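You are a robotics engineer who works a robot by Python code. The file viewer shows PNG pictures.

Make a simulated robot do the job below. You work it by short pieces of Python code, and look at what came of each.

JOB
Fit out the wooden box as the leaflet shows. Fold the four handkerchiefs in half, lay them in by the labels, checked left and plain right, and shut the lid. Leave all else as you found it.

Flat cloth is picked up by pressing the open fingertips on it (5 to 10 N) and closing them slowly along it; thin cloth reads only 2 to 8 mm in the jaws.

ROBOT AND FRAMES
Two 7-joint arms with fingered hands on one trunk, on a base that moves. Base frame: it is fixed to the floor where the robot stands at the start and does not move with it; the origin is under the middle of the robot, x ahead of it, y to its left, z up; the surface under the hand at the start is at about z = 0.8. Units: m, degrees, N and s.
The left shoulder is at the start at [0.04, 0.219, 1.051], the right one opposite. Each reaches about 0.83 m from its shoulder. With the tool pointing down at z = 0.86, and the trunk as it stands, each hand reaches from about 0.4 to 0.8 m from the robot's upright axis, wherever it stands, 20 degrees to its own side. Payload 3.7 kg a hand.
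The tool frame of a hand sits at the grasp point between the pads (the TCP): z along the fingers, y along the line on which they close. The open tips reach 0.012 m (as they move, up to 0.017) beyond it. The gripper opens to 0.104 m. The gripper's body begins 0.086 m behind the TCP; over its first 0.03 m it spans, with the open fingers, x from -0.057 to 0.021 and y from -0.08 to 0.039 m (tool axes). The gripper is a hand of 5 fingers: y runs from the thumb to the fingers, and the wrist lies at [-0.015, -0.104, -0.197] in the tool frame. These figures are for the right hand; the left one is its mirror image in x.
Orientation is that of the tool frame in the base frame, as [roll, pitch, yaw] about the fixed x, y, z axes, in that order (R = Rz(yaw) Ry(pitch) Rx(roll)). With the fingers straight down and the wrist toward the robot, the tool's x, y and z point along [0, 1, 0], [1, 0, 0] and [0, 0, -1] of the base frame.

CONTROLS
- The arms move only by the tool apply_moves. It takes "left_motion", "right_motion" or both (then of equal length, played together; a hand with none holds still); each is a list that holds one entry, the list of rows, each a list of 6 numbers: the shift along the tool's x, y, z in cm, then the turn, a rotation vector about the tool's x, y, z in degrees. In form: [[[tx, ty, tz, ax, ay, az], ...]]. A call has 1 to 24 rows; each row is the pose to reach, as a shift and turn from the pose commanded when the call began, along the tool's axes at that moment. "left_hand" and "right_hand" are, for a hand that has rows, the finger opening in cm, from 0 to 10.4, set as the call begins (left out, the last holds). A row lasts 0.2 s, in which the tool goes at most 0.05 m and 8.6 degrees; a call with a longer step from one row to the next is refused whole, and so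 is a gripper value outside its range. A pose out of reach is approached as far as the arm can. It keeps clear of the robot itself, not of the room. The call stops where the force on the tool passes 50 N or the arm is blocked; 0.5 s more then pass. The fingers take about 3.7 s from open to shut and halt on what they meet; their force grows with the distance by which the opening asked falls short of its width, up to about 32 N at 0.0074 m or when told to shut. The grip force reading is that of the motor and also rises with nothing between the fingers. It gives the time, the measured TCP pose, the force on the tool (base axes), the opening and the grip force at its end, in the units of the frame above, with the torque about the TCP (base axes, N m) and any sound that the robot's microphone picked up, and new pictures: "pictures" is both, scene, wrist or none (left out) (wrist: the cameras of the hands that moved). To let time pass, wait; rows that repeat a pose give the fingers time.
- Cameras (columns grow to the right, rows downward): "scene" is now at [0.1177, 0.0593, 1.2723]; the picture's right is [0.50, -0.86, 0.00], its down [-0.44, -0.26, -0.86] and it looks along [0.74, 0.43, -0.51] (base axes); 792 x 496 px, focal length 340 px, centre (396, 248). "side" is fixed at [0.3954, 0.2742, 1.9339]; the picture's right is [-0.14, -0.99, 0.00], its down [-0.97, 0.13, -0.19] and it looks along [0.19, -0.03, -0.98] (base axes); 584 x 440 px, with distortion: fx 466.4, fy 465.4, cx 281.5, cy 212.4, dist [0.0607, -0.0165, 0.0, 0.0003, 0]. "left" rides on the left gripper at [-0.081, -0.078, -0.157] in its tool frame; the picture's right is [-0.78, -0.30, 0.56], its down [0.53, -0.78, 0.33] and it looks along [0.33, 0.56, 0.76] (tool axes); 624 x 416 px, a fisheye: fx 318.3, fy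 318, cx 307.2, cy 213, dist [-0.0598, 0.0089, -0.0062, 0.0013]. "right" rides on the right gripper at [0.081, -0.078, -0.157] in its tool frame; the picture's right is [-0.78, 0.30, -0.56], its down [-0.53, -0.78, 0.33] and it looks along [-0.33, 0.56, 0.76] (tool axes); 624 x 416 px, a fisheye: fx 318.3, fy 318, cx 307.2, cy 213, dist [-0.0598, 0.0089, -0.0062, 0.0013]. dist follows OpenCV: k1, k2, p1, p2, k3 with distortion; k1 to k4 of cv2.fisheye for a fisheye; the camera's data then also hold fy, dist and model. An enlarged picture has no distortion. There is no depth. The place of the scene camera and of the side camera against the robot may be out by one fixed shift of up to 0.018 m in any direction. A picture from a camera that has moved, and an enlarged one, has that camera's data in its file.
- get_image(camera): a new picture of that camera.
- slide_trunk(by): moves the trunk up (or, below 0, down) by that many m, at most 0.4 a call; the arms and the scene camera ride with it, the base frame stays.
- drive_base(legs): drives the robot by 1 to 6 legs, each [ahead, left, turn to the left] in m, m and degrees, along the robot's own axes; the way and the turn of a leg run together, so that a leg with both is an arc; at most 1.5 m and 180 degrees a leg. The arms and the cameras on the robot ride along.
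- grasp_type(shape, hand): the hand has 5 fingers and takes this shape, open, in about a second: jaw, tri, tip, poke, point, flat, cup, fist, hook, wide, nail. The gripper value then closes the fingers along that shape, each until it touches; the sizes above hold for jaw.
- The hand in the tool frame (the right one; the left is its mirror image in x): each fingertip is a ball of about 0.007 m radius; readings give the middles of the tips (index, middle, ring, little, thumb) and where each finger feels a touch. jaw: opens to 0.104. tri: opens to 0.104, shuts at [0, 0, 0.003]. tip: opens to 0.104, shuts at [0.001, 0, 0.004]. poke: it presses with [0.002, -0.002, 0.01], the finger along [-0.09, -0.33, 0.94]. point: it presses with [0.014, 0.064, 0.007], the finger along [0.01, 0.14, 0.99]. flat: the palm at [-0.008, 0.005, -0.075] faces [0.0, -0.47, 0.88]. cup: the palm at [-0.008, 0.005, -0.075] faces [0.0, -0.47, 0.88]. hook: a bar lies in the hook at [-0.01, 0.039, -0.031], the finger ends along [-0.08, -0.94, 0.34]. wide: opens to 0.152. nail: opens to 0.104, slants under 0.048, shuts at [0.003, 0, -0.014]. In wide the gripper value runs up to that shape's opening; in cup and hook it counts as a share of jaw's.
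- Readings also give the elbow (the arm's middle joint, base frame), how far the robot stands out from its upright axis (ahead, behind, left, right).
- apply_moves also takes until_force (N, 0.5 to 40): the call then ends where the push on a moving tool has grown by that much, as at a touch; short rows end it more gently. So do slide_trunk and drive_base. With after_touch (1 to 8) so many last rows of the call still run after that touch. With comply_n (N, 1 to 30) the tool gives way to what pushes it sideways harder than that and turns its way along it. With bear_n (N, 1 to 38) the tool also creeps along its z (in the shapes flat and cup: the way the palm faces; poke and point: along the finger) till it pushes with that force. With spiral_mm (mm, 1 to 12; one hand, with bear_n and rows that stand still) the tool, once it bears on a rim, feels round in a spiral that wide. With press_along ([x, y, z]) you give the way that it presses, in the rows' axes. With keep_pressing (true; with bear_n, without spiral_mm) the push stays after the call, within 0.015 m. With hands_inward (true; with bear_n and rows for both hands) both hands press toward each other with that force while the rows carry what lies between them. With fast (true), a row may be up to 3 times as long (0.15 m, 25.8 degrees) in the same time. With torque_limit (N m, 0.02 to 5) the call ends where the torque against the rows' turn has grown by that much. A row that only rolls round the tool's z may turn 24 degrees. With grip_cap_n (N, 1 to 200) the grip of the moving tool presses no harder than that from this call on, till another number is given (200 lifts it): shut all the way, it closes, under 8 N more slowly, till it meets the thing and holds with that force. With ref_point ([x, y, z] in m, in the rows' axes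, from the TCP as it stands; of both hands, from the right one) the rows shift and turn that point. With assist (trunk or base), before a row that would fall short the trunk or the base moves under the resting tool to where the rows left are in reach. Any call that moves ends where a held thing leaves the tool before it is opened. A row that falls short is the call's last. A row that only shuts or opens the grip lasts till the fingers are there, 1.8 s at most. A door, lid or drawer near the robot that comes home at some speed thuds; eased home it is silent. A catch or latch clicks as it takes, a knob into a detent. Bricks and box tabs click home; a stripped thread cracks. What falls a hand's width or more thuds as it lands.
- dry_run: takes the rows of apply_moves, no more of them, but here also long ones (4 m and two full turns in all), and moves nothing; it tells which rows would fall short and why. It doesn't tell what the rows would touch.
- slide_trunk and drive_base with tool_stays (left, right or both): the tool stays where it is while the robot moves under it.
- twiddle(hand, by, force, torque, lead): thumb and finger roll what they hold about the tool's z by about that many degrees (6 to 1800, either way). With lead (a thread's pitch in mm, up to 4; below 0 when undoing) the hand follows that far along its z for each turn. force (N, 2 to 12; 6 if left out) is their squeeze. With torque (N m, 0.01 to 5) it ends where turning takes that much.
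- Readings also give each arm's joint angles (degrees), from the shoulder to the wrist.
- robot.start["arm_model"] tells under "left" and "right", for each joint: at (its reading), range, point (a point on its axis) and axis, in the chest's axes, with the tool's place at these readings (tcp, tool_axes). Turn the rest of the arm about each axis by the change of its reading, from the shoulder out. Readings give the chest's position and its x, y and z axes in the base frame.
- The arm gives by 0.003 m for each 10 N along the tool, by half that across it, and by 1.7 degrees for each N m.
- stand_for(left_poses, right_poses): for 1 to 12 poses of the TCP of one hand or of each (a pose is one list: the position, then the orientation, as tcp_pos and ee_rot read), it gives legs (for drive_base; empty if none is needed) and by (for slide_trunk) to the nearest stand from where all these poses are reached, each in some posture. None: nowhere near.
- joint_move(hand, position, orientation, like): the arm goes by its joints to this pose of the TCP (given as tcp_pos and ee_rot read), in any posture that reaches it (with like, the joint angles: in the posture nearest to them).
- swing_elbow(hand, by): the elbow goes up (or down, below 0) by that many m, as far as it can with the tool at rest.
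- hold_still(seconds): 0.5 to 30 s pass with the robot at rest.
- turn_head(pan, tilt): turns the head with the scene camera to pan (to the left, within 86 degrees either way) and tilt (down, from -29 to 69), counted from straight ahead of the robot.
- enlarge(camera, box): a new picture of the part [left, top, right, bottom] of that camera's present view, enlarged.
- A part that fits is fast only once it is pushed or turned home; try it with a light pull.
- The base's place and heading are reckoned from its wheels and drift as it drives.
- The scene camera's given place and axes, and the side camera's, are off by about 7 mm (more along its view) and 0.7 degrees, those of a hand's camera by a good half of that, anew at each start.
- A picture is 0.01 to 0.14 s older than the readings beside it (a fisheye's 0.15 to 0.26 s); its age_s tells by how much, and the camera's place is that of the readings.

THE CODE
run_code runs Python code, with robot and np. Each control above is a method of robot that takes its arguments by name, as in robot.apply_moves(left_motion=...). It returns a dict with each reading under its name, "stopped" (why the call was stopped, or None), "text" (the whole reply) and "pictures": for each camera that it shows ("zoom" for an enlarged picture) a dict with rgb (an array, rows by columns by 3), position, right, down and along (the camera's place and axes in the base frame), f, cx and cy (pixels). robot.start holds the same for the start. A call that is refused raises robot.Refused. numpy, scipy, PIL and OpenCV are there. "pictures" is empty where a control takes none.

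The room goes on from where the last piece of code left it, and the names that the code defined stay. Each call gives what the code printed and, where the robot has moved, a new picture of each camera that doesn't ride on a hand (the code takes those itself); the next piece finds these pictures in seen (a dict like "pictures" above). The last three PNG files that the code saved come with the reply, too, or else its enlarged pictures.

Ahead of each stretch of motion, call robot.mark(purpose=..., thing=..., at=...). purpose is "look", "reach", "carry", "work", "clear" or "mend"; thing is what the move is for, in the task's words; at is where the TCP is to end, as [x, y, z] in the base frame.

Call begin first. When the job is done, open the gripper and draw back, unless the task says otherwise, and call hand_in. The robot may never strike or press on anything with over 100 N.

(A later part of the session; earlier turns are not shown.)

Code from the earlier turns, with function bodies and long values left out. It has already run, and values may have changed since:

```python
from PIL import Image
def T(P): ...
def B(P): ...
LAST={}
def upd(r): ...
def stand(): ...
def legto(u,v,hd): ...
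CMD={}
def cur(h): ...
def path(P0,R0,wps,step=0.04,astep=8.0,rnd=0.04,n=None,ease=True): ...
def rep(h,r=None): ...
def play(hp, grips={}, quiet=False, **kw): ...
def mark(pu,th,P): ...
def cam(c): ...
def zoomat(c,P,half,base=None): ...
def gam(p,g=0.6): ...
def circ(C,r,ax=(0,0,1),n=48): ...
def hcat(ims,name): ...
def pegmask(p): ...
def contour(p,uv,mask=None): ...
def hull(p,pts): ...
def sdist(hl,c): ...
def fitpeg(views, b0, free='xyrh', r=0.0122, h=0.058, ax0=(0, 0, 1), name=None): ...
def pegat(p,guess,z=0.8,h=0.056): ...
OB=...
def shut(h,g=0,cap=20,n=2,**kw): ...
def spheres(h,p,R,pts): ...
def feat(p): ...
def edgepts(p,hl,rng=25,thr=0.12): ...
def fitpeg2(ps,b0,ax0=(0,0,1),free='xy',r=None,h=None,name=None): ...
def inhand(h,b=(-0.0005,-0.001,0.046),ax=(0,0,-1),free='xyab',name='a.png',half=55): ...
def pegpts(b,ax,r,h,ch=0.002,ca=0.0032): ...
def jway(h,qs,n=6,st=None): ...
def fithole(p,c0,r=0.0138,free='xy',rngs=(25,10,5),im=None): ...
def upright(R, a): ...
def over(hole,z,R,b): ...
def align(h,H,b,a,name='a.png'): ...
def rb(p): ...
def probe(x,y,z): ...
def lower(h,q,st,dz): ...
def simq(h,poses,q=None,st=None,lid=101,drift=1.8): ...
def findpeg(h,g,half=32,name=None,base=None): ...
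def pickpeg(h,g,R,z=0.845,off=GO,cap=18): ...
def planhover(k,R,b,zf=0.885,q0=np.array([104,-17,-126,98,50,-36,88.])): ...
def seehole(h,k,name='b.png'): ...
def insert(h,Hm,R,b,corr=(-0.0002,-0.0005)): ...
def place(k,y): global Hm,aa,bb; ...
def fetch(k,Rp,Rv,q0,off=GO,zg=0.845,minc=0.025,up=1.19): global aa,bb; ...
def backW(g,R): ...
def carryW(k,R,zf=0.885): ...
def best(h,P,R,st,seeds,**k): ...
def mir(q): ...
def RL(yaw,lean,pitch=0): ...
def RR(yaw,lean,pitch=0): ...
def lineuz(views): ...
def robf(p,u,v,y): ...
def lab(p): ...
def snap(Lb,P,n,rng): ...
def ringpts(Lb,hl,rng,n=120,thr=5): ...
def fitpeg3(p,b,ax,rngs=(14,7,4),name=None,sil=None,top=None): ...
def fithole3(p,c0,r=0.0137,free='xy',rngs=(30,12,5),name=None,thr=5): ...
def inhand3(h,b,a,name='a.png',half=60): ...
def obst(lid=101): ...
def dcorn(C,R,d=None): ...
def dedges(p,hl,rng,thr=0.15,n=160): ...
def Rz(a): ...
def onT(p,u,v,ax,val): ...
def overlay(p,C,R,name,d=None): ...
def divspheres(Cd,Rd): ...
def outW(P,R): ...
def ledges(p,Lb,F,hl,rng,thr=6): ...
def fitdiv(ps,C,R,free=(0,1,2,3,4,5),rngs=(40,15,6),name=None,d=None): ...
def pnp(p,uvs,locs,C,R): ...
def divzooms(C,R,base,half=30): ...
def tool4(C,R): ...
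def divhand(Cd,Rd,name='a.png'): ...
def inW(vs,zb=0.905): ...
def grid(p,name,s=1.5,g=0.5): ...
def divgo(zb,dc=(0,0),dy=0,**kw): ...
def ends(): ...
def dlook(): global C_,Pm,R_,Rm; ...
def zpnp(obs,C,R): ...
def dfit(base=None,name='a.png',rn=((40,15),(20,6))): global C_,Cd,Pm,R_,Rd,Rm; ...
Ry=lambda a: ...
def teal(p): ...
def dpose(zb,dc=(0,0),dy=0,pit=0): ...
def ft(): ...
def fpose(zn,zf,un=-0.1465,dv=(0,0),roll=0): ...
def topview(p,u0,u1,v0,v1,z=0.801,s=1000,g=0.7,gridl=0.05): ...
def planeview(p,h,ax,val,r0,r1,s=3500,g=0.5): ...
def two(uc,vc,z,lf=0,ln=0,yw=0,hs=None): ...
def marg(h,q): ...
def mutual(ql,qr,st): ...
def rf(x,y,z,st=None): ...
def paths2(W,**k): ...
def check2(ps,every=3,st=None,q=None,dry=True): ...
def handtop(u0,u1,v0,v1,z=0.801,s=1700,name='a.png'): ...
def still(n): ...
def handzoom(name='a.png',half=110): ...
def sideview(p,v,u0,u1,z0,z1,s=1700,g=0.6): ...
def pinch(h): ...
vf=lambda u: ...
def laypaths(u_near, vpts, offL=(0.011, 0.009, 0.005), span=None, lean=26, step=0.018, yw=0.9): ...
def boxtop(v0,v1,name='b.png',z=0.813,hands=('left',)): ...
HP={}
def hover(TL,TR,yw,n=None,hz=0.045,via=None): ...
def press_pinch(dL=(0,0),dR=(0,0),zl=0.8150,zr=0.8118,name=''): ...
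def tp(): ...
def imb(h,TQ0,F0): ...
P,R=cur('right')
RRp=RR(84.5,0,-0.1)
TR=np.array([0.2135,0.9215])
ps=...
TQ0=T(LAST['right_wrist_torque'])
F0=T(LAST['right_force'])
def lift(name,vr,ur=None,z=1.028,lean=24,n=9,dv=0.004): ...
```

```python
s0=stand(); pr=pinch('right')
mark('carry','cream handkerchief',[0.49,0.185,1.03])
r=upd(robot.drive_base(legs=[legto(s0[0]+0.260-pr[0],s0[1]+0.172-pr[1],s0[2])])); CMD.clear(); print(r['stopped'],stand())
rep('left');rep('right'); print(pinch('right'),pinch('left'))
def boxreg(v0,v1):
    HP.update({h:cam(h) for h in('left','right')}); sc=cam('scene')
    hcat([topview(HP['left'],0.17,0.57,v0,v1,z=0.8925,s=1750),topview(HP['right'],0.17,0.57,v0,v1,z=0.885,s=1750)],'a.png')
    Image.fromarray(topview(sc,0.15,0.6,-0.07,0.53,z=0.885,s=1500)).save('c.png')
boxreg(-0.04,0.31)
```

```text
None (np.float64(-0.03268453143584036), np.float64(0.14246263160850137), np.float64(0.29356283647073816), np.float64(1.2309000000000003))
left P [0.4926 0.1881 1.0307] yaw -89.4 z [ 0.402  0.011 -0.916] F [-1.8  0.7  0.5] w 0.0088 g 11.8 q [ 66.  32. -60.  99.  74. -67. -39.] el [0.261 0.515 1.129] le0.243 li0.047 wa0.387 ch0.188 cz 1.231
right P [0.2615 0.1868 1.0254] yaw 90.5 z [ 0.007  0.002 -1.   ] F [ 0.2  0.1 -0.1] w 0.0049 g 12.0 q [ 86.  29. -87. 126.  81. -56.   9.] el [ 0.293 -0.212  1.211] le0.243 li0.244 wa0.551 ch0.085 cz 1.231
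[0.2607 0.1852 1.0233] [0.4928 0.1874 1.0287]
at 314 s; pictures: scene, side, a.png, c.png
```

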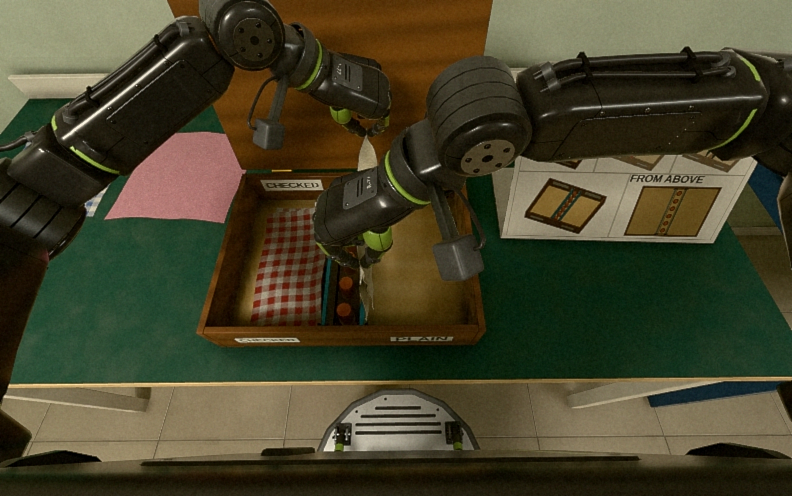

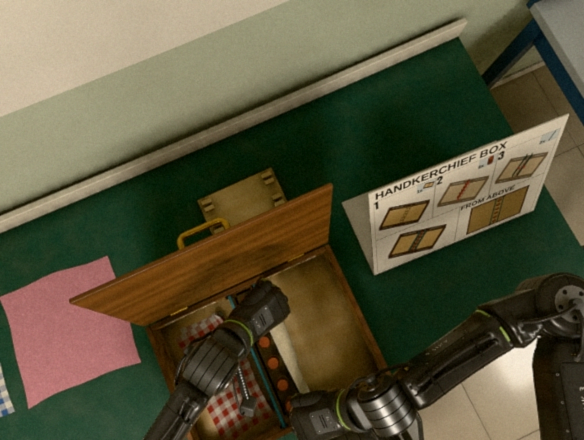

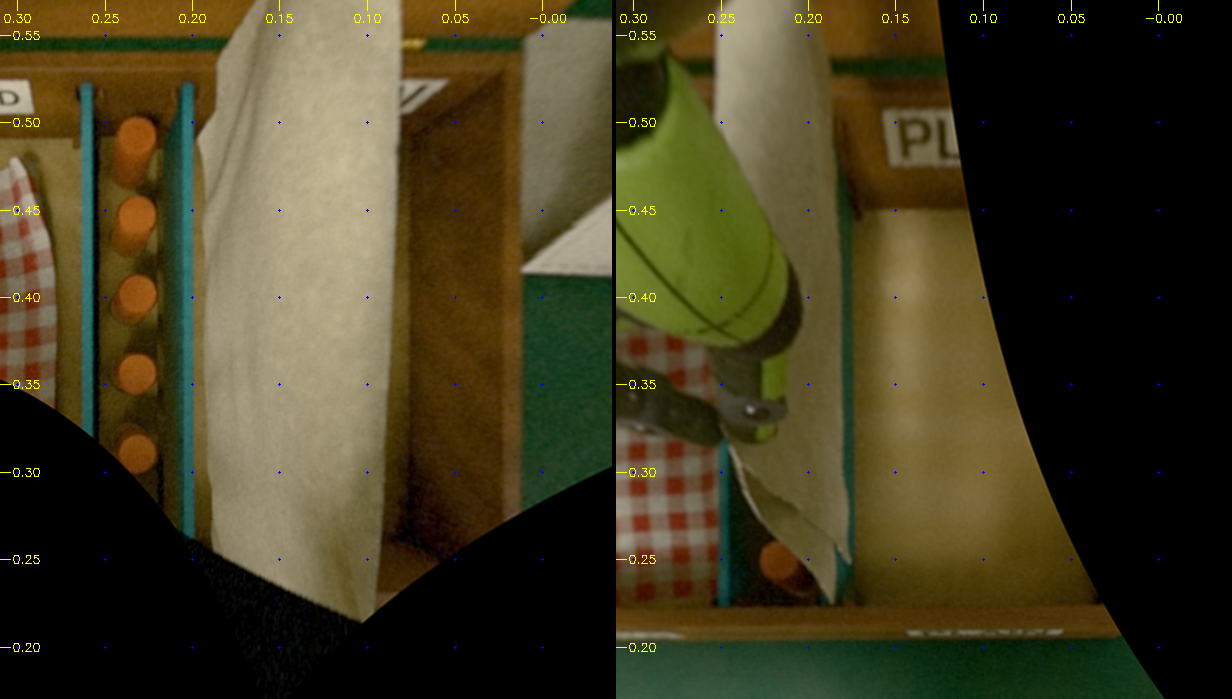

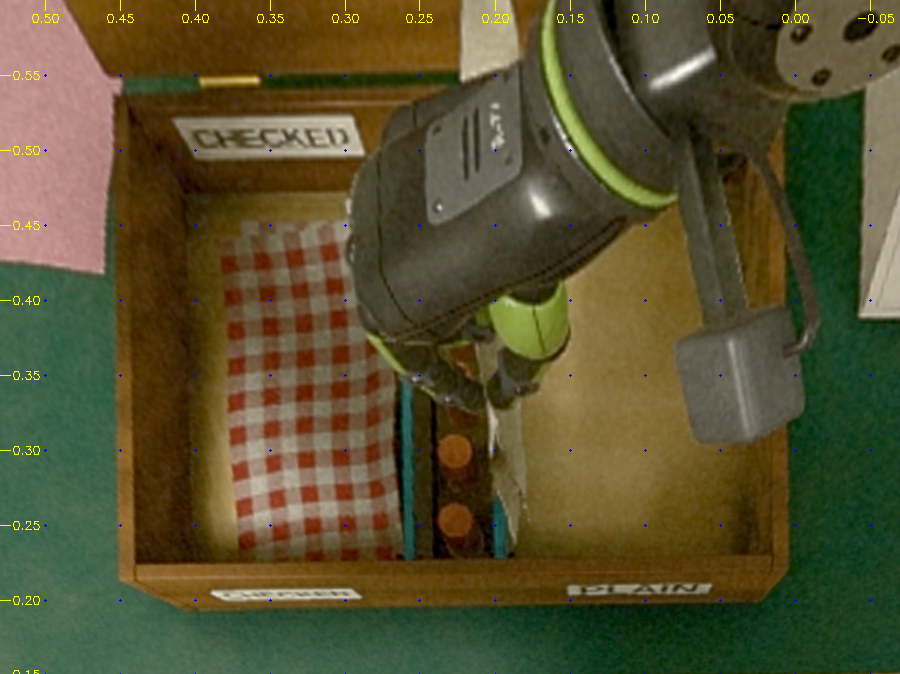

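```python
SPAN=pinch('left')[0]-pinch('right')[0]
PS=laypaths(0.2635,[(0.178,0.985),(0.187,0.948),(0.177,0.930),(0.095,0.843),(0.0615,0.832)],span=SPAN,lean=28,offL=(0.011,0.008,0.005),yw=0.5)
qq=check2(PS,every=99,dry=False)
mark('carry','cream handkerchief',PS['left'][-1][0])
r=play(PS)
HP={h:cam(h) for h in('left','right')}
hcat([gam(HP['left'],0.6),gam(HP['right'],0.6)],'a.png')
boxtop(-0.01,0.23)
```

```text
15 l [50, 13, -71, 79, 50, -44, -39] e0.000 le0.112 li0.013 wa0.390 ch0.122 | r [57, 50, -94, 120, 70, -41, -23] e0.000 le0.177 li0.206 wa0.577 ch0.107 mu0.043
min {'left': 'le0.112 li0.013 wa0.388 ch0.122', 'right': 'le0.177 li0.206 wa0.552 ch0.087'} mutual 0.043 err 0.0000
left P [0.4957 0.0682 0.8387] yaw -89.6 z [ 0.468  0.005 -0.884] F [-1.8  1.   0.6] w 0.0088 g 11.9 q [ 50.  13. -70.  79.  49. -45. -41.] el [0.246 0.414 1.033] le0.107 li0.012 wa0.388 ch0.119 cz 1.230
right P [0.2639 0.062  0.8342] yaw 90.6 z [-0.     0.003 -1.   ] F [ 0.2 -0.  -0.1] w 0.0049 g 11.7 q [  66.   50. -105.  120.   71.  -35.  -20.] el [ 0.206 -0.306  1.138] le0.176 li0.207 wa0.577 ch0.106 cz 1.230
   > left joints allow a turn about the tool's z of: [90.0, -70.0]
   > right joints allow a turn about the tool's z of: [150.0, -220.0]
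at 318 s; pictures: scene, side, a.png, b.png
```

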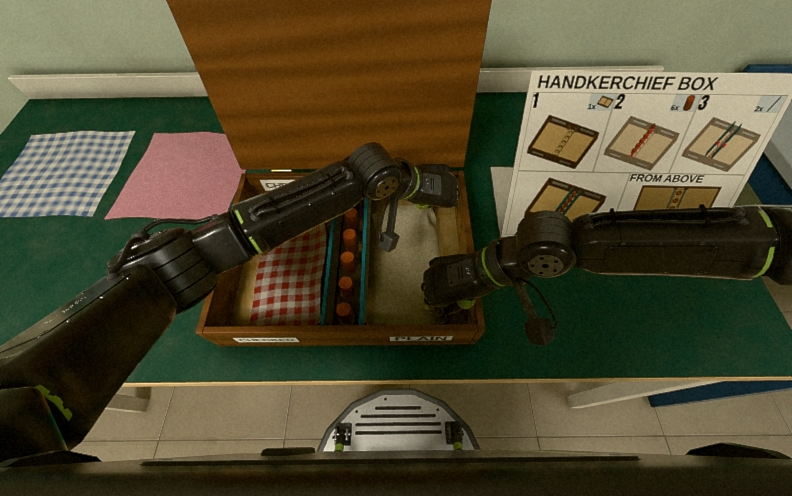

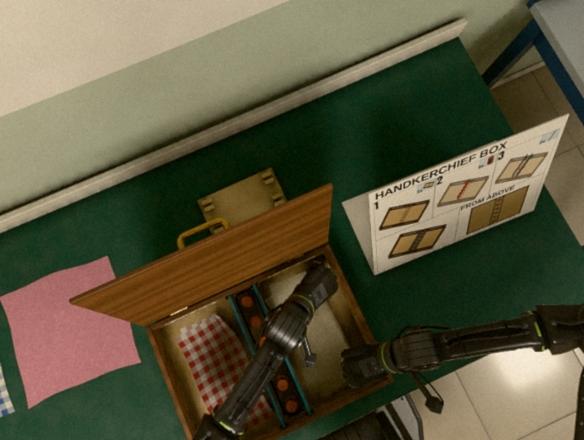

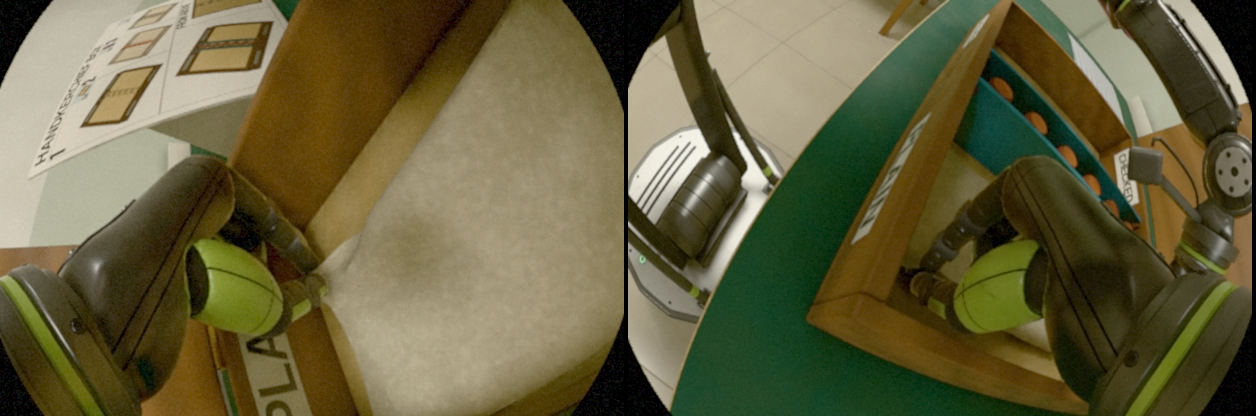

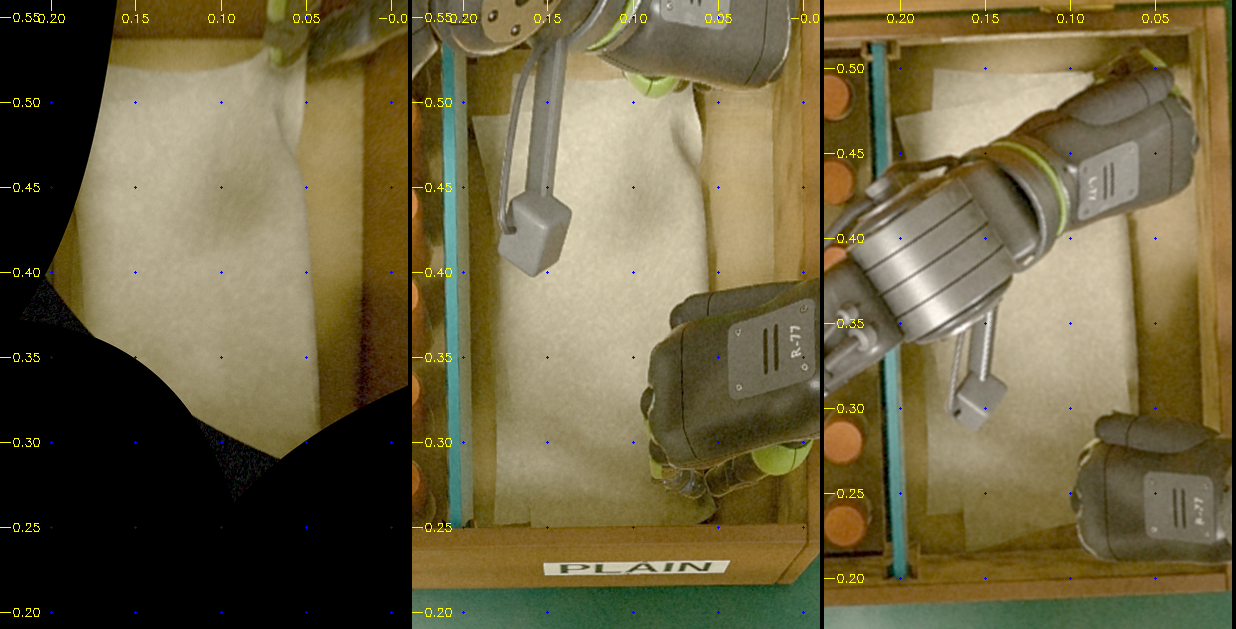

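```python
mark('clear','cream handkerchief',cur('left')[0]+[0,0.05,0.06])
ds=np.array([[0,0.001,0],[0,0.002,0],[0,0.003,0.001],[0,0.003,0.008],[0,0.004,0.022],[0,0.012,0.04],[0,0.03,0.052],[0,0.05,0.055]])
r=play({h:[(cur(h)[0]+d,cur(h)[1]) for d in ds] for h in('left','right')},{'left':2.0,'right':2.0})
HP={h:cam(h) for h in('left','right')}
hcat([gam(HP['left'],0.6),gam(HP['right'],0.6)],'a.png')
boxtop(-0.01,0.23)
```

```text
left P [0.4953 0.1192 0.894 ] yaw -89.5 z [ 0.468  0.005 -0.884] F [-2.   0.1  0.7] w 0.0185 g 0.1 q [ 52.  22. -66.  90.  54. -51. -40.] el [0.246 0.463 1.055] le0.161 li0.023 wa0.389 ch0.148 cz 1.232
right P [0.2643 0.1121 0.8893] yaw 90.6 z [ 0.002  0.002 -1.   ] F [ 0.3 -0.2  0.2] w 0.0182 g 0.0 q [  72.   42. -101.  125.   69.  -42.   -6.] el [ 0.241 -0.276  1.151] le0.223 li0.215 wa0.577 ch0.090 cz 1.232
   > left joints allow a turn about the tool's z of: [160.0, -70.0]
   > right joints allow a turn about the tool's z of: [90.0, -200.0]
at 321 s; pictures: scene, side, a.png, b.png
```

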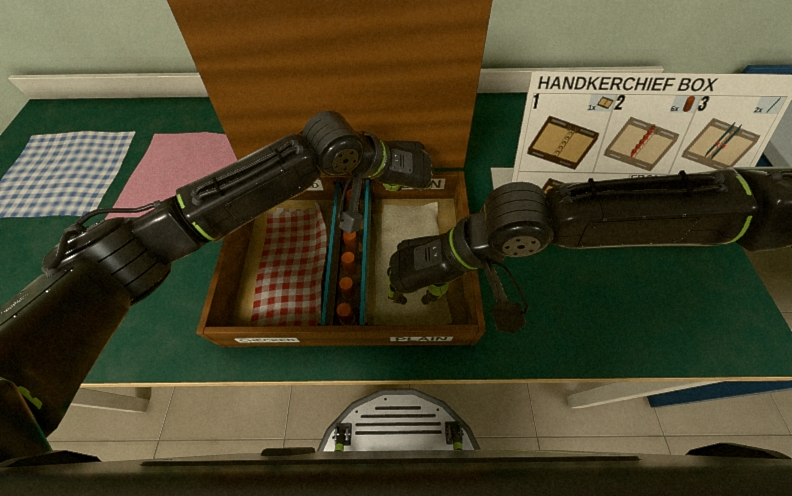

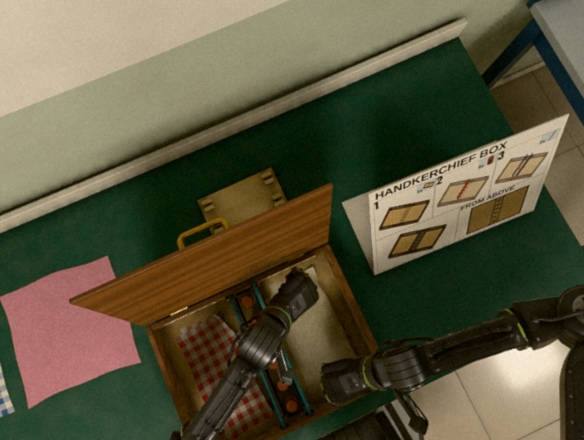

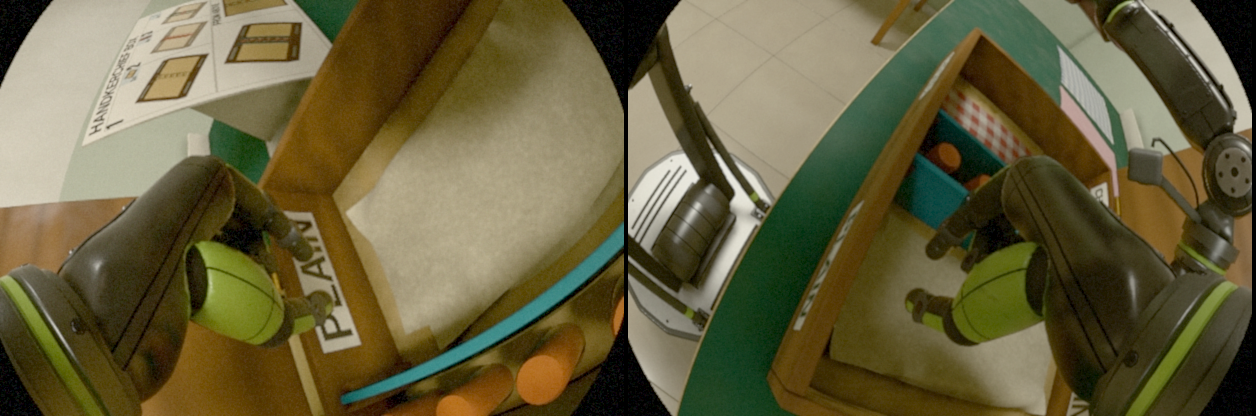

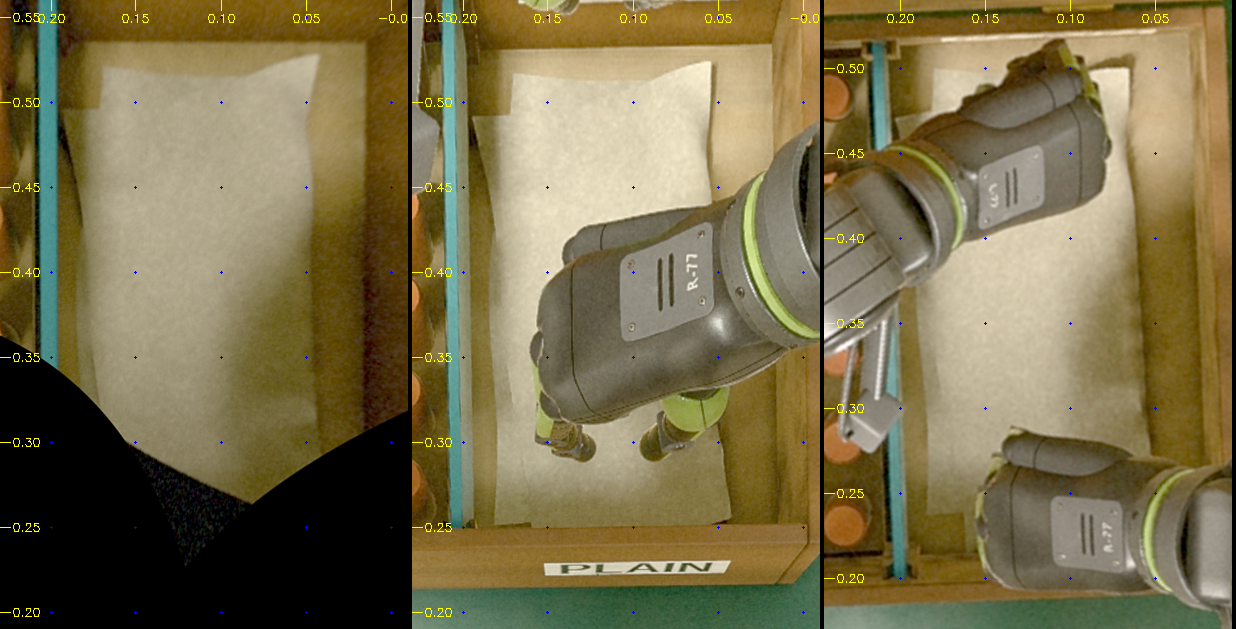

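```python
RLs,RRs=RL(-89.5,28,-15),RR(90.5,0,15)
SL=np.array([0.468,0.157,0.8325]); SR=np.array([0.263,0.135,0.8285])
PS=paths2({'left':[(SL+[0,-0.003,0.02],RLs),(SL,RLs)],'right':[(SR+[0,-0.003,0.02],RRs),(SR,RRs)]},step=0.02,astep=5,rnd=0.008)
qq=check2(PS,every=99,dry=False)
mark('mend','square the upper layer of the cream handkerchief',SL)
r=play(PS,{'left':0.4,'right':0.4},quiet=True); F0={h:T(LAST[h+'_force']) for h in('left','right')}; print(F0)
r=play(still(4),bear_n=2)
if all(LAST[h+'_force'][2]-F0[h][2]>0.8 for h in F0):
    D={'left':np.array([0.019,-0.017,0]),'right':np.array([0.015,0.018,0])}
    r=play({h:[(cur(h)[0]+D[h]*t,cur(h)[1]) for t in(0.13,0.26,0.4)] for h in D},bear_n=2)
boxtop(-0.01,0.23)
```

```text
5 l [51, 23, -74, 91, 44, -58, -36] e0.000 le0.181 li0.037 wa0.417 ch0.147 | r [56, 43, -99, 114, 77, -23, -30] e0.000 le0.173 li0.207 wa0.578 ch0.123 mu0.040
min {'left': 'le0.167 li0.026 wa0.394 ch0.147', 'right': 'le0.173 li0.207 wa0.577 ch0.091'} mutual 0.040 err 0.0000
{'left': array([-1.2838,  0.2276,  0.9   ]), 'right': array([0.3155, 0.022 , 0.1   ])}
left P [0.4689 0.1563 0.8321] yaw -89.5 z [ 0.464  0.235 -0.854] F [-1.5  0.4  0.7] w 0.0038 g 0.0 q [ 51.  22. -73.  91.  44. -59. -36.] el [0.239 0.463 1.046] le0.178 li0.036 wa0.414 ch0.145 cz 1.232
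right P [0.2634 0.1353 0.8258] yaw 90.5 z [-0.004  0.262 -0.965] F [ 0.4 -0.   0.1] w 0.0053 g 0.1 q [  60.   43. -105.  113.   79.  -19.  -30.] el [ 0.217 -0.279  1.106] le0.170 li0.205 wa0.576 ch0.125 cz 1.232
   > left_mean force: [-1.43, 0.01, 0.78]
   > right_mean force: [0.29, 0.1, 0.2]
   > left joints allow a turn about the tool's z of: [160.0, -70.0]
   > right joints allow a turn about the tool's z of: [0.0, 0.0]
at 323 s; pictures: scene, side, b.png
```

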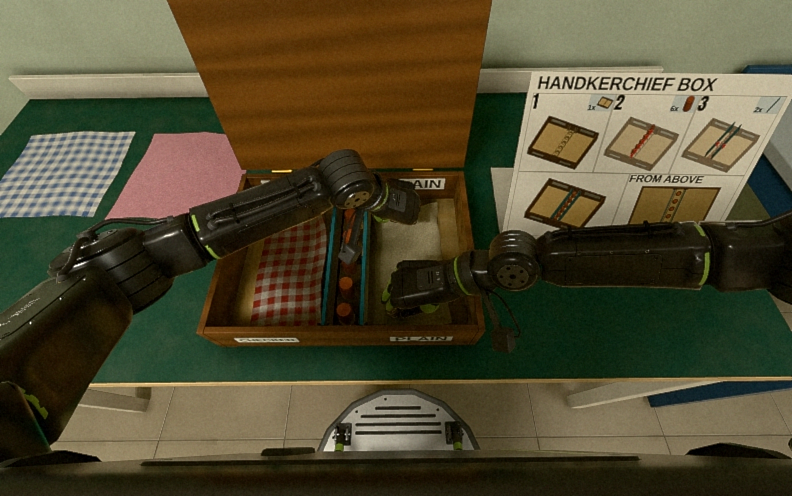

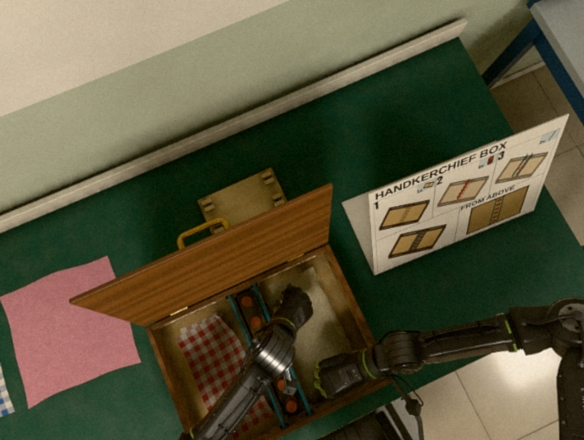

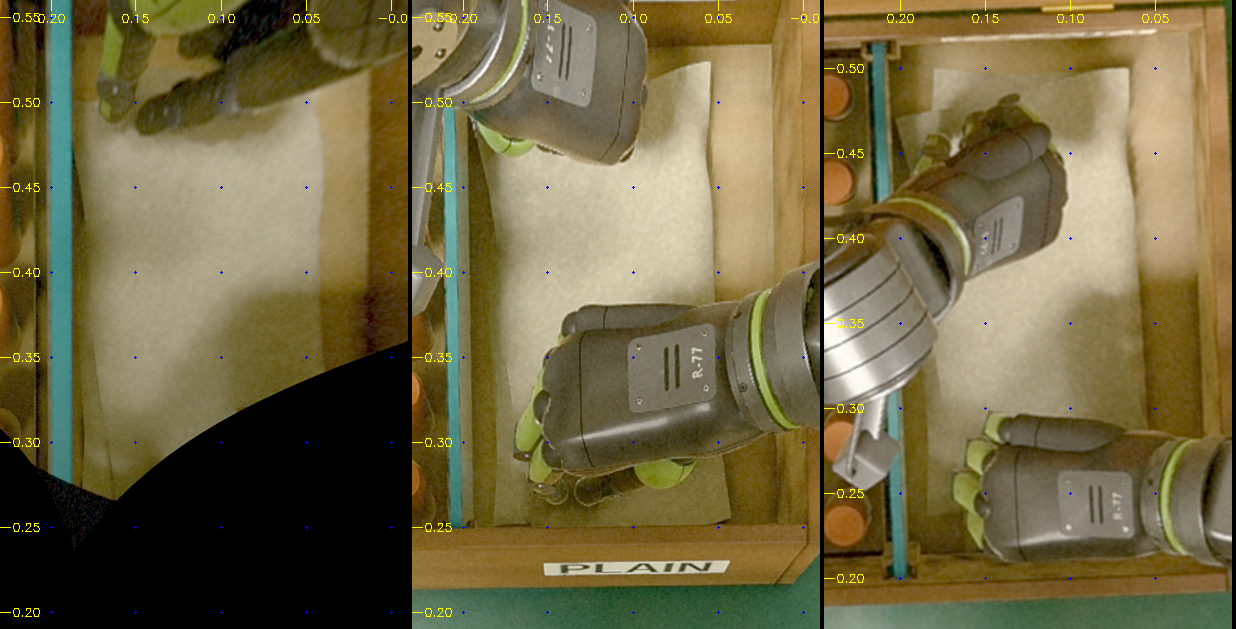

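```python
CMD.clear()
r=play({h:[(cur(h)[0]+[0,0,-d],cur(h)[1])]*4 for h,d in(('left',0.004),('right',0.001))},bear_n=4)
D={'left':np.array([0.019,-0.017,0]),'right':np.array([0.015,0.018,0])}
if all(LAST[h+'_force'][2]-F0[h][2]>1 for h in F0):
    r=play({h:[(cur(h)[0]+D[h]*t,cur(h)[1]) for t in(0.13,0.26,0.4)] for h in D},bear_n=3)
boxtop(-0.01,0.23)
```

```text
left P [0.4689 0.1562 0.8271] yaw -89.5 z [ 0.465  0.235 -0.854] F [-1.1  0.5  1.6] w 0.0046 g 0.1 q [ 50.  22. -73.  90.  43. -58. -37.] el [0.238 0.462 1.044] le0.179 li0.035 wa0.415 ch0.144 cz 1.232
right P [0.2632 0.136  0.8238] yaw 90.5 z [-0.004  0.262 -0.965] F [ 0.2 -0.6  4. ] w 0.0046 g 0.1 q [  60.   43. -105.  113.   79.  -19.  -31.] el [ 0.218 -0.278  1.105] le0.170 li0.205 wa0.577 ch0.127 cz 1.232
   > left_mean force: [-1.38, 0.13, 1.32]
   > left_touch: [[-0.0039, 0.0108, 0.0118], -, -, -, -]
   > right_mean force: [0.53, -0.62, 3.22]
   > left joints allow a turn about the tool's z of: [160.0, -70.0]
   > right joints allow a turn about the tool's z of: [0.0, 0.0]
at 325 s; pictures: scene, side, b.png
```

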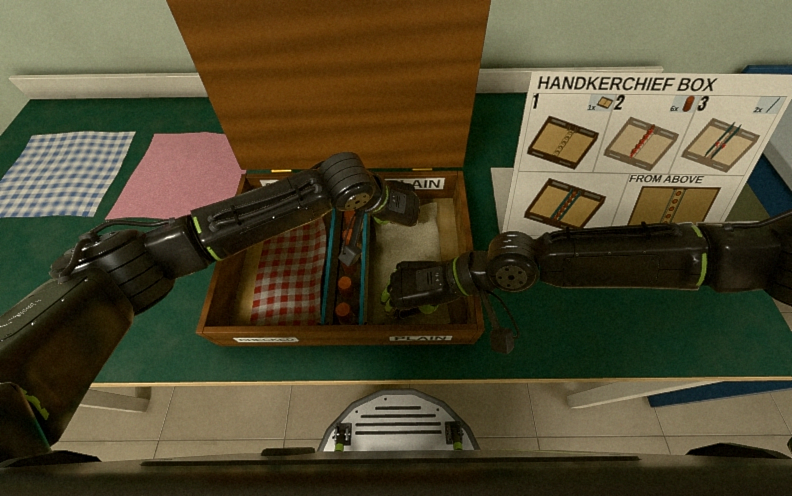

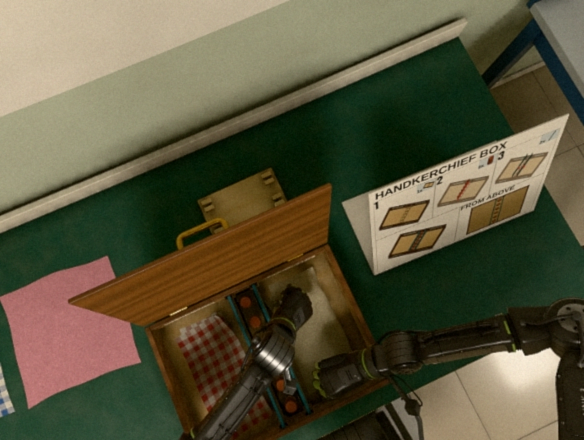

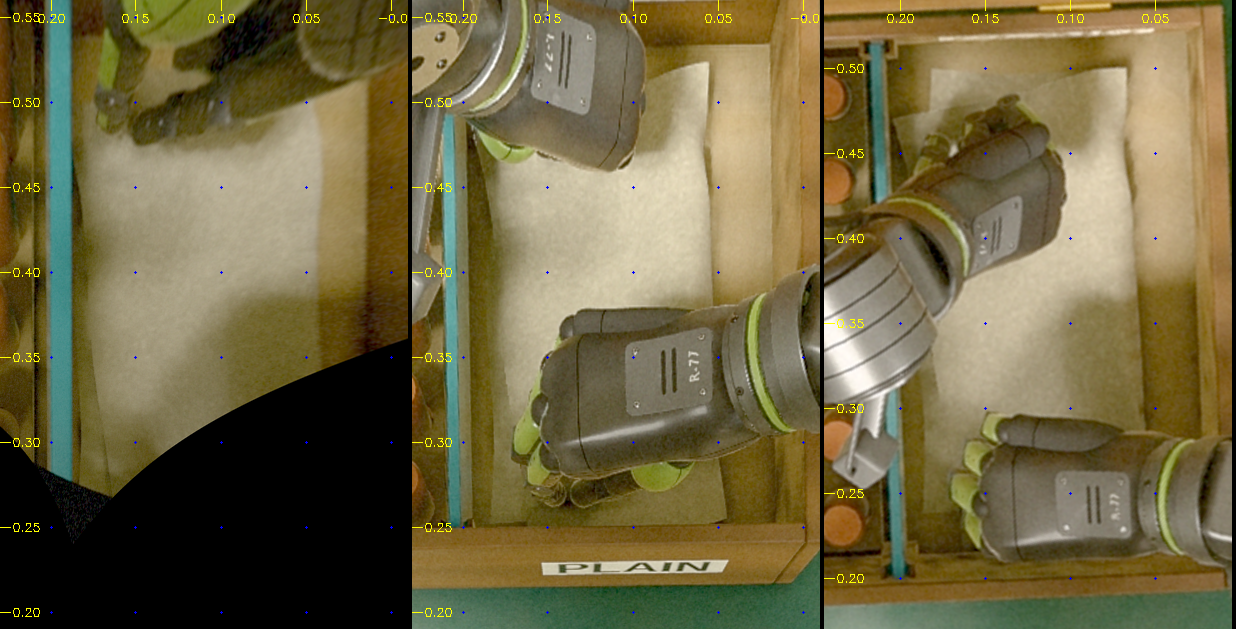

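```python
CMD.clear()
r=play({h:[(cur(h)[0]+D[h]*t+[0,0,-0.0007 if h=='left' else 0.0003],cur(h)[1]) for t in(0.1,0.2,0.3,0.4)] for h in D},bear_n=3)
boxtop(-0.01,0.23)
```

```text
left P [0.4757 0.1497 0.8274] yaw -89.6 z [ 0.464  0.233 -0.855] F [-1.9  1.4  3.1] w 0.0032 g 0.1 q [ 51.  20. -73.  88.  44. -58. -37.] el [0.242 0.454 1.045] le0.172 li0.028 wa0.408 ch0.140 cz 1.232
right P [0.2692 0.1421 0.8247] yaw 90.5 z [-0.004  0.26  -0.965] F [ 0.2 -0.7  1.7] w 0.007 g 0.1 q [  60.   41. -104.  112.   80.  -19.  -30.] el [ 0.222 -0.272  1.104] le0.168 li0.200 wa0.571 ch0.131 cz 1.232
   > left_touch: [[-0.0033, 0.0114, 0.0128], -, -, -, -]
   > left joints allow a turn about the tool's z of: [130.0, -60.0]
   > right joints allow a turn about the tool's z of: [0.0, 0.0]
at 330 s; pictures: scene, side, b.png
```

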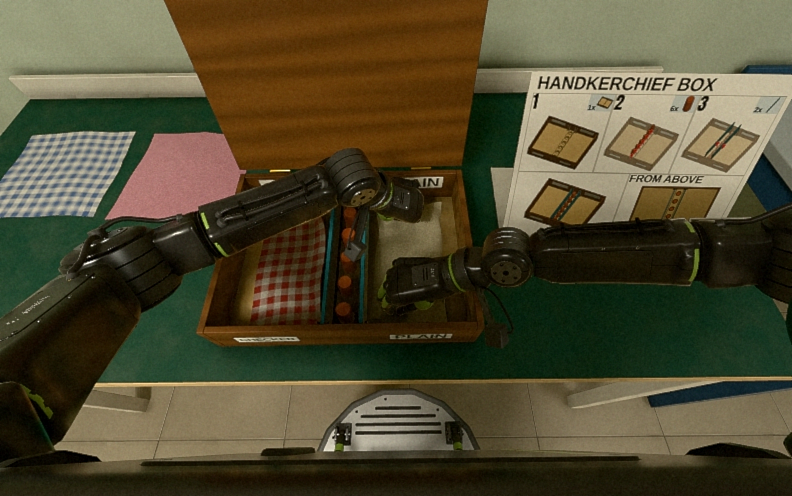

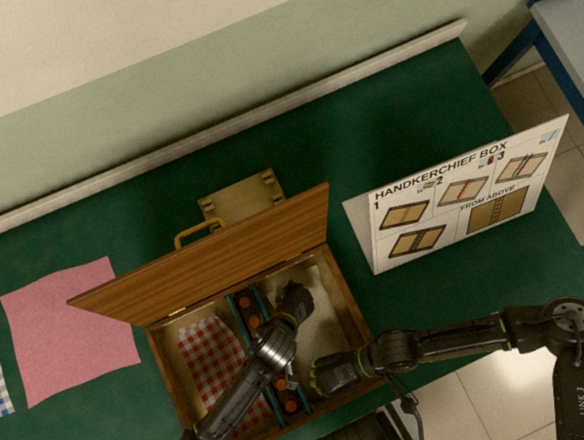

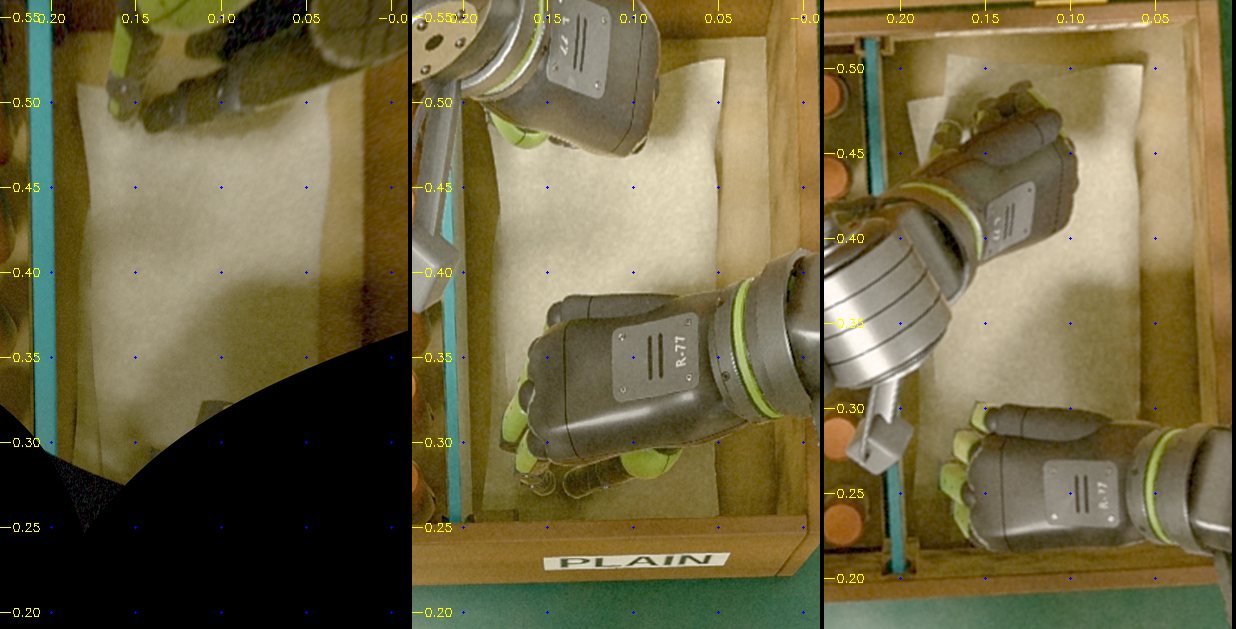

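```python
CMD.clear()
mark('clear','cream handkerchief',[0.47,0.13,0.93])
W={'left':[(cur('left')[0]+[0,-0.002,0.03],None),([0.465,0.135,0.935],RL(-89.5,22))],'right':[(cur('right')[0]+[0,-0.002,0.03],None),([0.255,0.125,0.93],RR(90.5,0))]}
r=play(paths2(W,step=0.03,rnd=0.01),{'left':3.8,'right':3.8})
HP={h:cam(h) for h in('left','right')}
zs_=robot.enlarge(camera='side',box=[230,235,400,425])['pictures']['zoom']
zl=zoomat('left',B([0.47,0.14,0.815]),100,HP['left']); zr=zoomat('right',B([0.27,0.14,0.815]),100,HP['right'])
hcat([topview(p,0.19,0.56,-0.01,0.23,z=z,s=1700,g=0.5) for p,z in((HP['left'],0.818),(HP['right'],0.813),(zs_,0.813))],'a.png')
hcat([gam(zl,0.5),gam(zr,0.5)],'b.png')
```

```text
left P [0.464  0.1345 0.9339] yaw -89.7 z [ 0.378  0.006 -0.926] F [-1.5  0.6  0.1] w 0.0381 g 0.1 q [ 54.  26. -63.  98.  60. -61. -36.] el [0.247 0.482 1.068] le0.184 li0.055 wa0.413 ch0.160 cz 1.232
right P [0.2548 0.1256 0.9294] yaw 90.5 z [ 0.002  0.002 -1.   ] F [ 0.4 -0.2  0.1] w 0.0385 g 0.1 q [ 75.  41. -97. 129.  70. -47.  -0.] el [ 0.25  -0.27   1.163] le0.248 li0.232 wa0.587 ch0.079 cz 1.232
   > left joints allow a turn about the tool's z of: [170.0, -80.0]
   > right joints allow a turn about the tool's z of: [130.0, -200.0]
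at 332 s; pictures: scene, side, a.png, b.png
```

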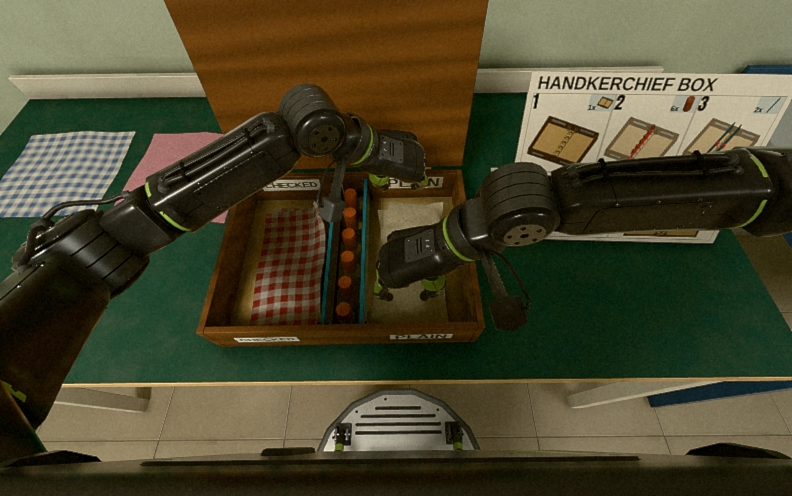

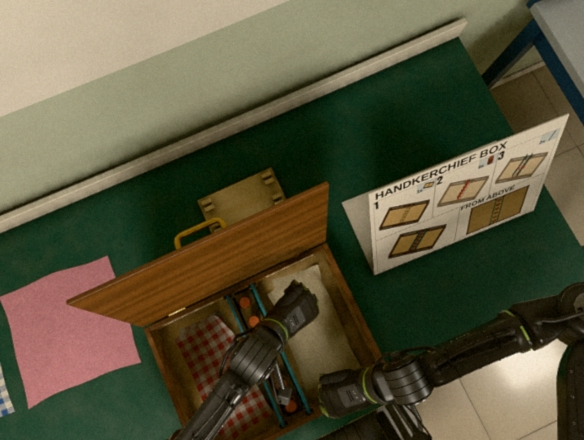

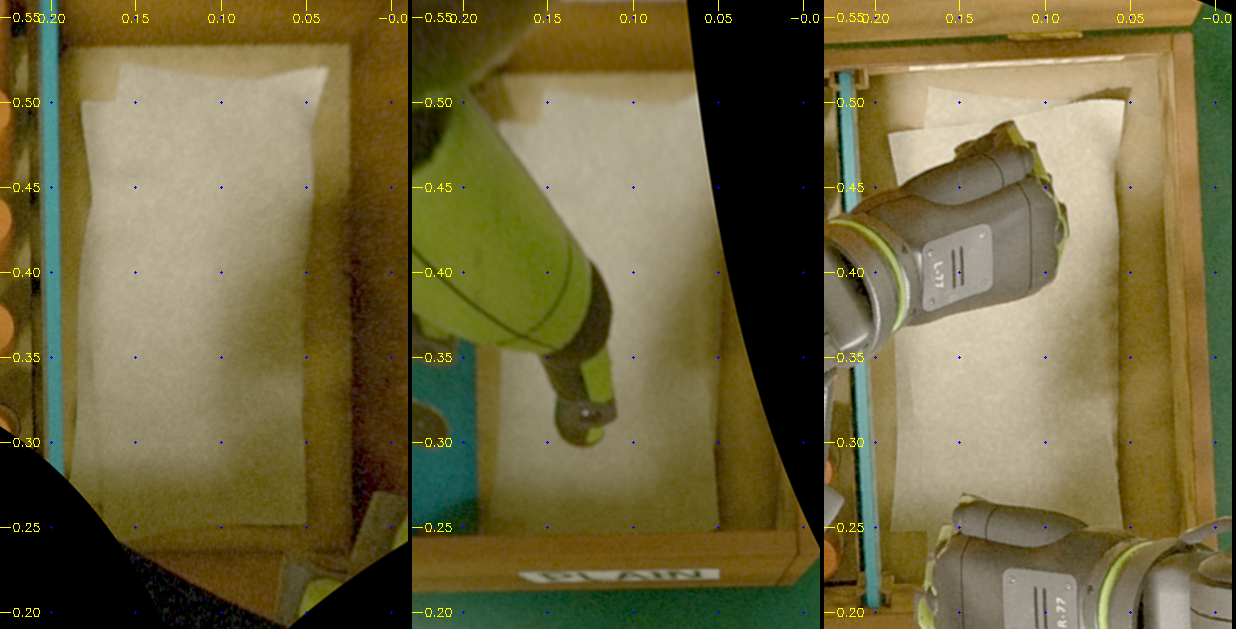

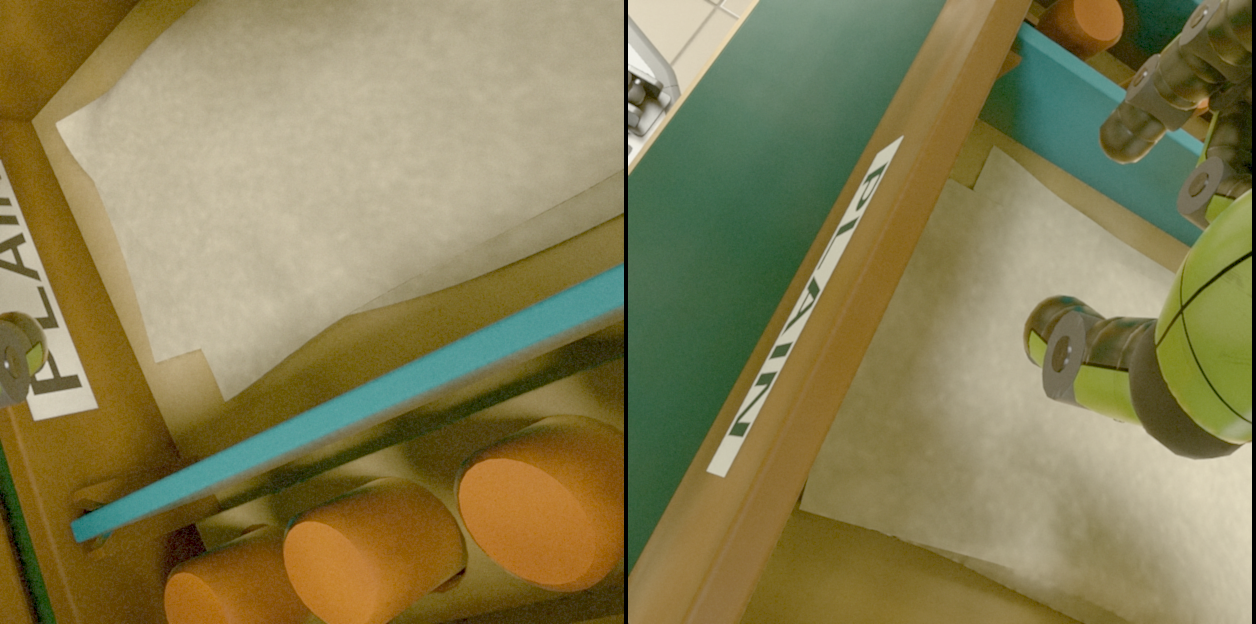

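```python
OB['hinge']=np.array([0.533,0.005,0.888]); OB['hdir']=np.array([-0.006,0.445,0.0])
ql0=np.array(LAST['left_joint angles']); qr0=np.array(LAST['right_joint angles'])
sl=np.array([56,18,-65,60,88,-62,-62.]); sr=np.array([64,24,-103,108,55,-40,5.])
for h_,u0,v0,ln in [(0,0.19,0.56,0),(0,0.19,0.62,0),(0,0.19,0.62,15),(0,0.19,0.68,10),(-15,0.16,0.66,0),(-15,0.16,0.72,0),(-15,0.16,0.72,10),(-25,0.14,0.74,0),(-25,0.14,0.74,10),(-25,0.12,0.70,0)]:
    st=(u0,v0,h_,1.23); row=[]
    for key in (two(0.627,0.622,0.812,0,ln,hs=0.117),two(0.627,0.622,1.03,24,ln,hs=0.117)):
        ol=simq('left',[key['left']]*3,sl,st,drift=0)[-1]; orr=simq('right',[key['right']]*3,sr,st,drift=0)[-1]
        row.append('L%s e%.3f wa%.2f R%s e%.3f li%.3f ch%.2f el%s mu%.2f'%(ol[0].round(0).astype(int).tolist(),ol[1],ol[2]['wall'],orr[0].round(0).astype(int).tolist(),orr[1],orr[2]['lid'],orr[2]['chest'],orr[3].round(2),mutual(ol[0],orr[0],st)))
    print(h_,u0,v0,ln,'\n  '+'\n  '.join(row))
```

```text
0 0.19 0.56 0 
  L[57, 15, -64, 47, 92, -66, -74] e0.000 wa0.10 R[65, 22, -105, 103, 62, -37, -2] e0.000 li-0.016 ch0.14 el[0.5  0.24 1.1 ] mu0.11
  L[71, 35, -65, 93, 82, -61, -46] e0.000 wa0.14 R[88, 25, -89, 119, 86, -55, 5] e0.000 li0.007 ch0.11 el[0.53 0.22 1.22] mu0.05
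0 0.19 0.62 0 
  L[59, 7, -65, 42, 90, -63, -71] e0.000 wa0.10 R[67, 32, -107, 109, 66, -34, -8] e0.000 li-0.011 ch0.14 el[0.48 0.25 1.12] mu0.11
  L[73, 26, -68, 90, 77, -60, -40] e0.000 wa0.14 R[91, 37, -91, 125, 91, -52, -2] e0.000 li0.023 ch0.11 el[0.5  0.23 1.23] mu0.05
0 0.19 0.62 15 
  L[59, 7, -65, 42, 90, -63, -71] e0.000 wa0.10 R[61, 34, -105, 117, 32, -40, 8] e0.000 li0.031 ch0.12 el[0.47 0.24 1.09] mu0.12
  L[73, 26, -68, 90, 77, -60, -40] e0.000 wa0.14 R[90, 37, -91, 135, 68, -55, 10] e0.000 li0.038 ch0.07 el[0.5  0.22 1.23] mu0.06
0 0.19 0.68 10 
  L[61, -3, -65, 31, 89, -61, -71] e0.000 wa0.10 R[65, 44, -109, 118, 47, -32, -4] e0.000 li0.024 ch0.13 el[0.45 0.25 1.12] mu0.12
  L[75, 17, -71, 84, 73, -59, -35] e0.000 wa0.14 R[93, 50, -94, 136, 83, -50, -5] e0.000 li0.060 ch0.09 el[0.45 0.23 1.24] mu0.06
-15 0.16 0.66 0 
  L[55, 22, -62, 52, 90, -60, -63] e0.000 wa0.10 R[74, 18, -112, 93, 98, -33, -41] e0.000 li0.008 ch0.17 el[0.41 0.28 1.14] mu0.11
  L[72, 40, -67, 95, 74, -59, -32] e0.000 wa0.14 R[96, 24, -97, 108, 110, -50, -28] e0.000 li0.039 ch0.16 el[0.4  0.25 1.26] mu0.05
-15 0.16 0.72 0 
  L[58, 12, -63, 42, 88, -58, -62] e0.000 wa0.10 R[76, 26, -114, 95, 106, -33, -53] e0.000 li0.012 ch0.18 el[0.38 0.3  1.15] mu0.11
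  L[75, 31, -70, 89, 70, -59, -28] e0.000 wa0.14 R[99, 33, -101, 110, 117, -51, -39] e0.000 li0.044 ch0.18 el[0.37 0.27 1.27] mu0.05
-15 0.16 0.72 10 
  L[58, 12, -63, 42, 88, -58, -62] e0.000 wa0.10 R[76, 29, -115, 102, 84, -26, -39] e0.000 li0.036 ch0.18 el[0.37 0.29 1.15] mu0.12
  L[75, 31, -70, 89, 70, -59, -28] e0.000 wa0.14 R[97, 37, -98, 118, 102, -47, -32] e0.000 li0.071 ch0.15 el[0.35 0.26 1.26] mu0.06
-25 0.14 0.74 0 
  L[56, 24, -60, 48, 89, -56, -58] e0.000 wa0.10 R[75, 14, -111, 80, 117, -42, -68] e0.000 li0.019 ch0.16 el[0.33 0.34 1.14] mu0.11
  L[74, 41, -69, 92, 70, -58, -24] e0.000 wa0.14 R[101, 19, -105, 95, 130, -53, -55] e0.000 li0.044 ch0.17 el[0.32 0.32 1.28] mu0.05
-25 0.14 0.74 10 
  L[56, 24, -60, 48, 89, -56, -58] e0.000 wa0.10 R[77, 17, -116, 89, 108, -29, -64] e0.000 li0.039 ch0.17 el[0.32 0.33 1.15] mu0.12
  L[74, 41, -69, 92, 70, -58, -24] e0.000 wa0.14 R[98, 24, -101, 104, 115, -47, -49] e0.000 li0.071 ch0.18 el[0.3  0.3  1.27] mu0.06
-25 0.12 0.7 0 
  L[56, 27, -58, 46, 92, -58, -64] e0.000 wa0.10 R[74, 7, -110, 73, 117, -43, -66] e0.000 li0.018 ch0.15 el[0.33 0.34 1.14] mu0.11
  L[72, 46, -66, 91, 74, -57, -32] e0.000 wa0.14 R[100, 12, -103, 89, 129, -53, -52] e0.000 li0.044 ch0.16 el[0.32 0.31 1.28] mu0.05
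at 332 s; pictures: none, as the robot has not moved
```

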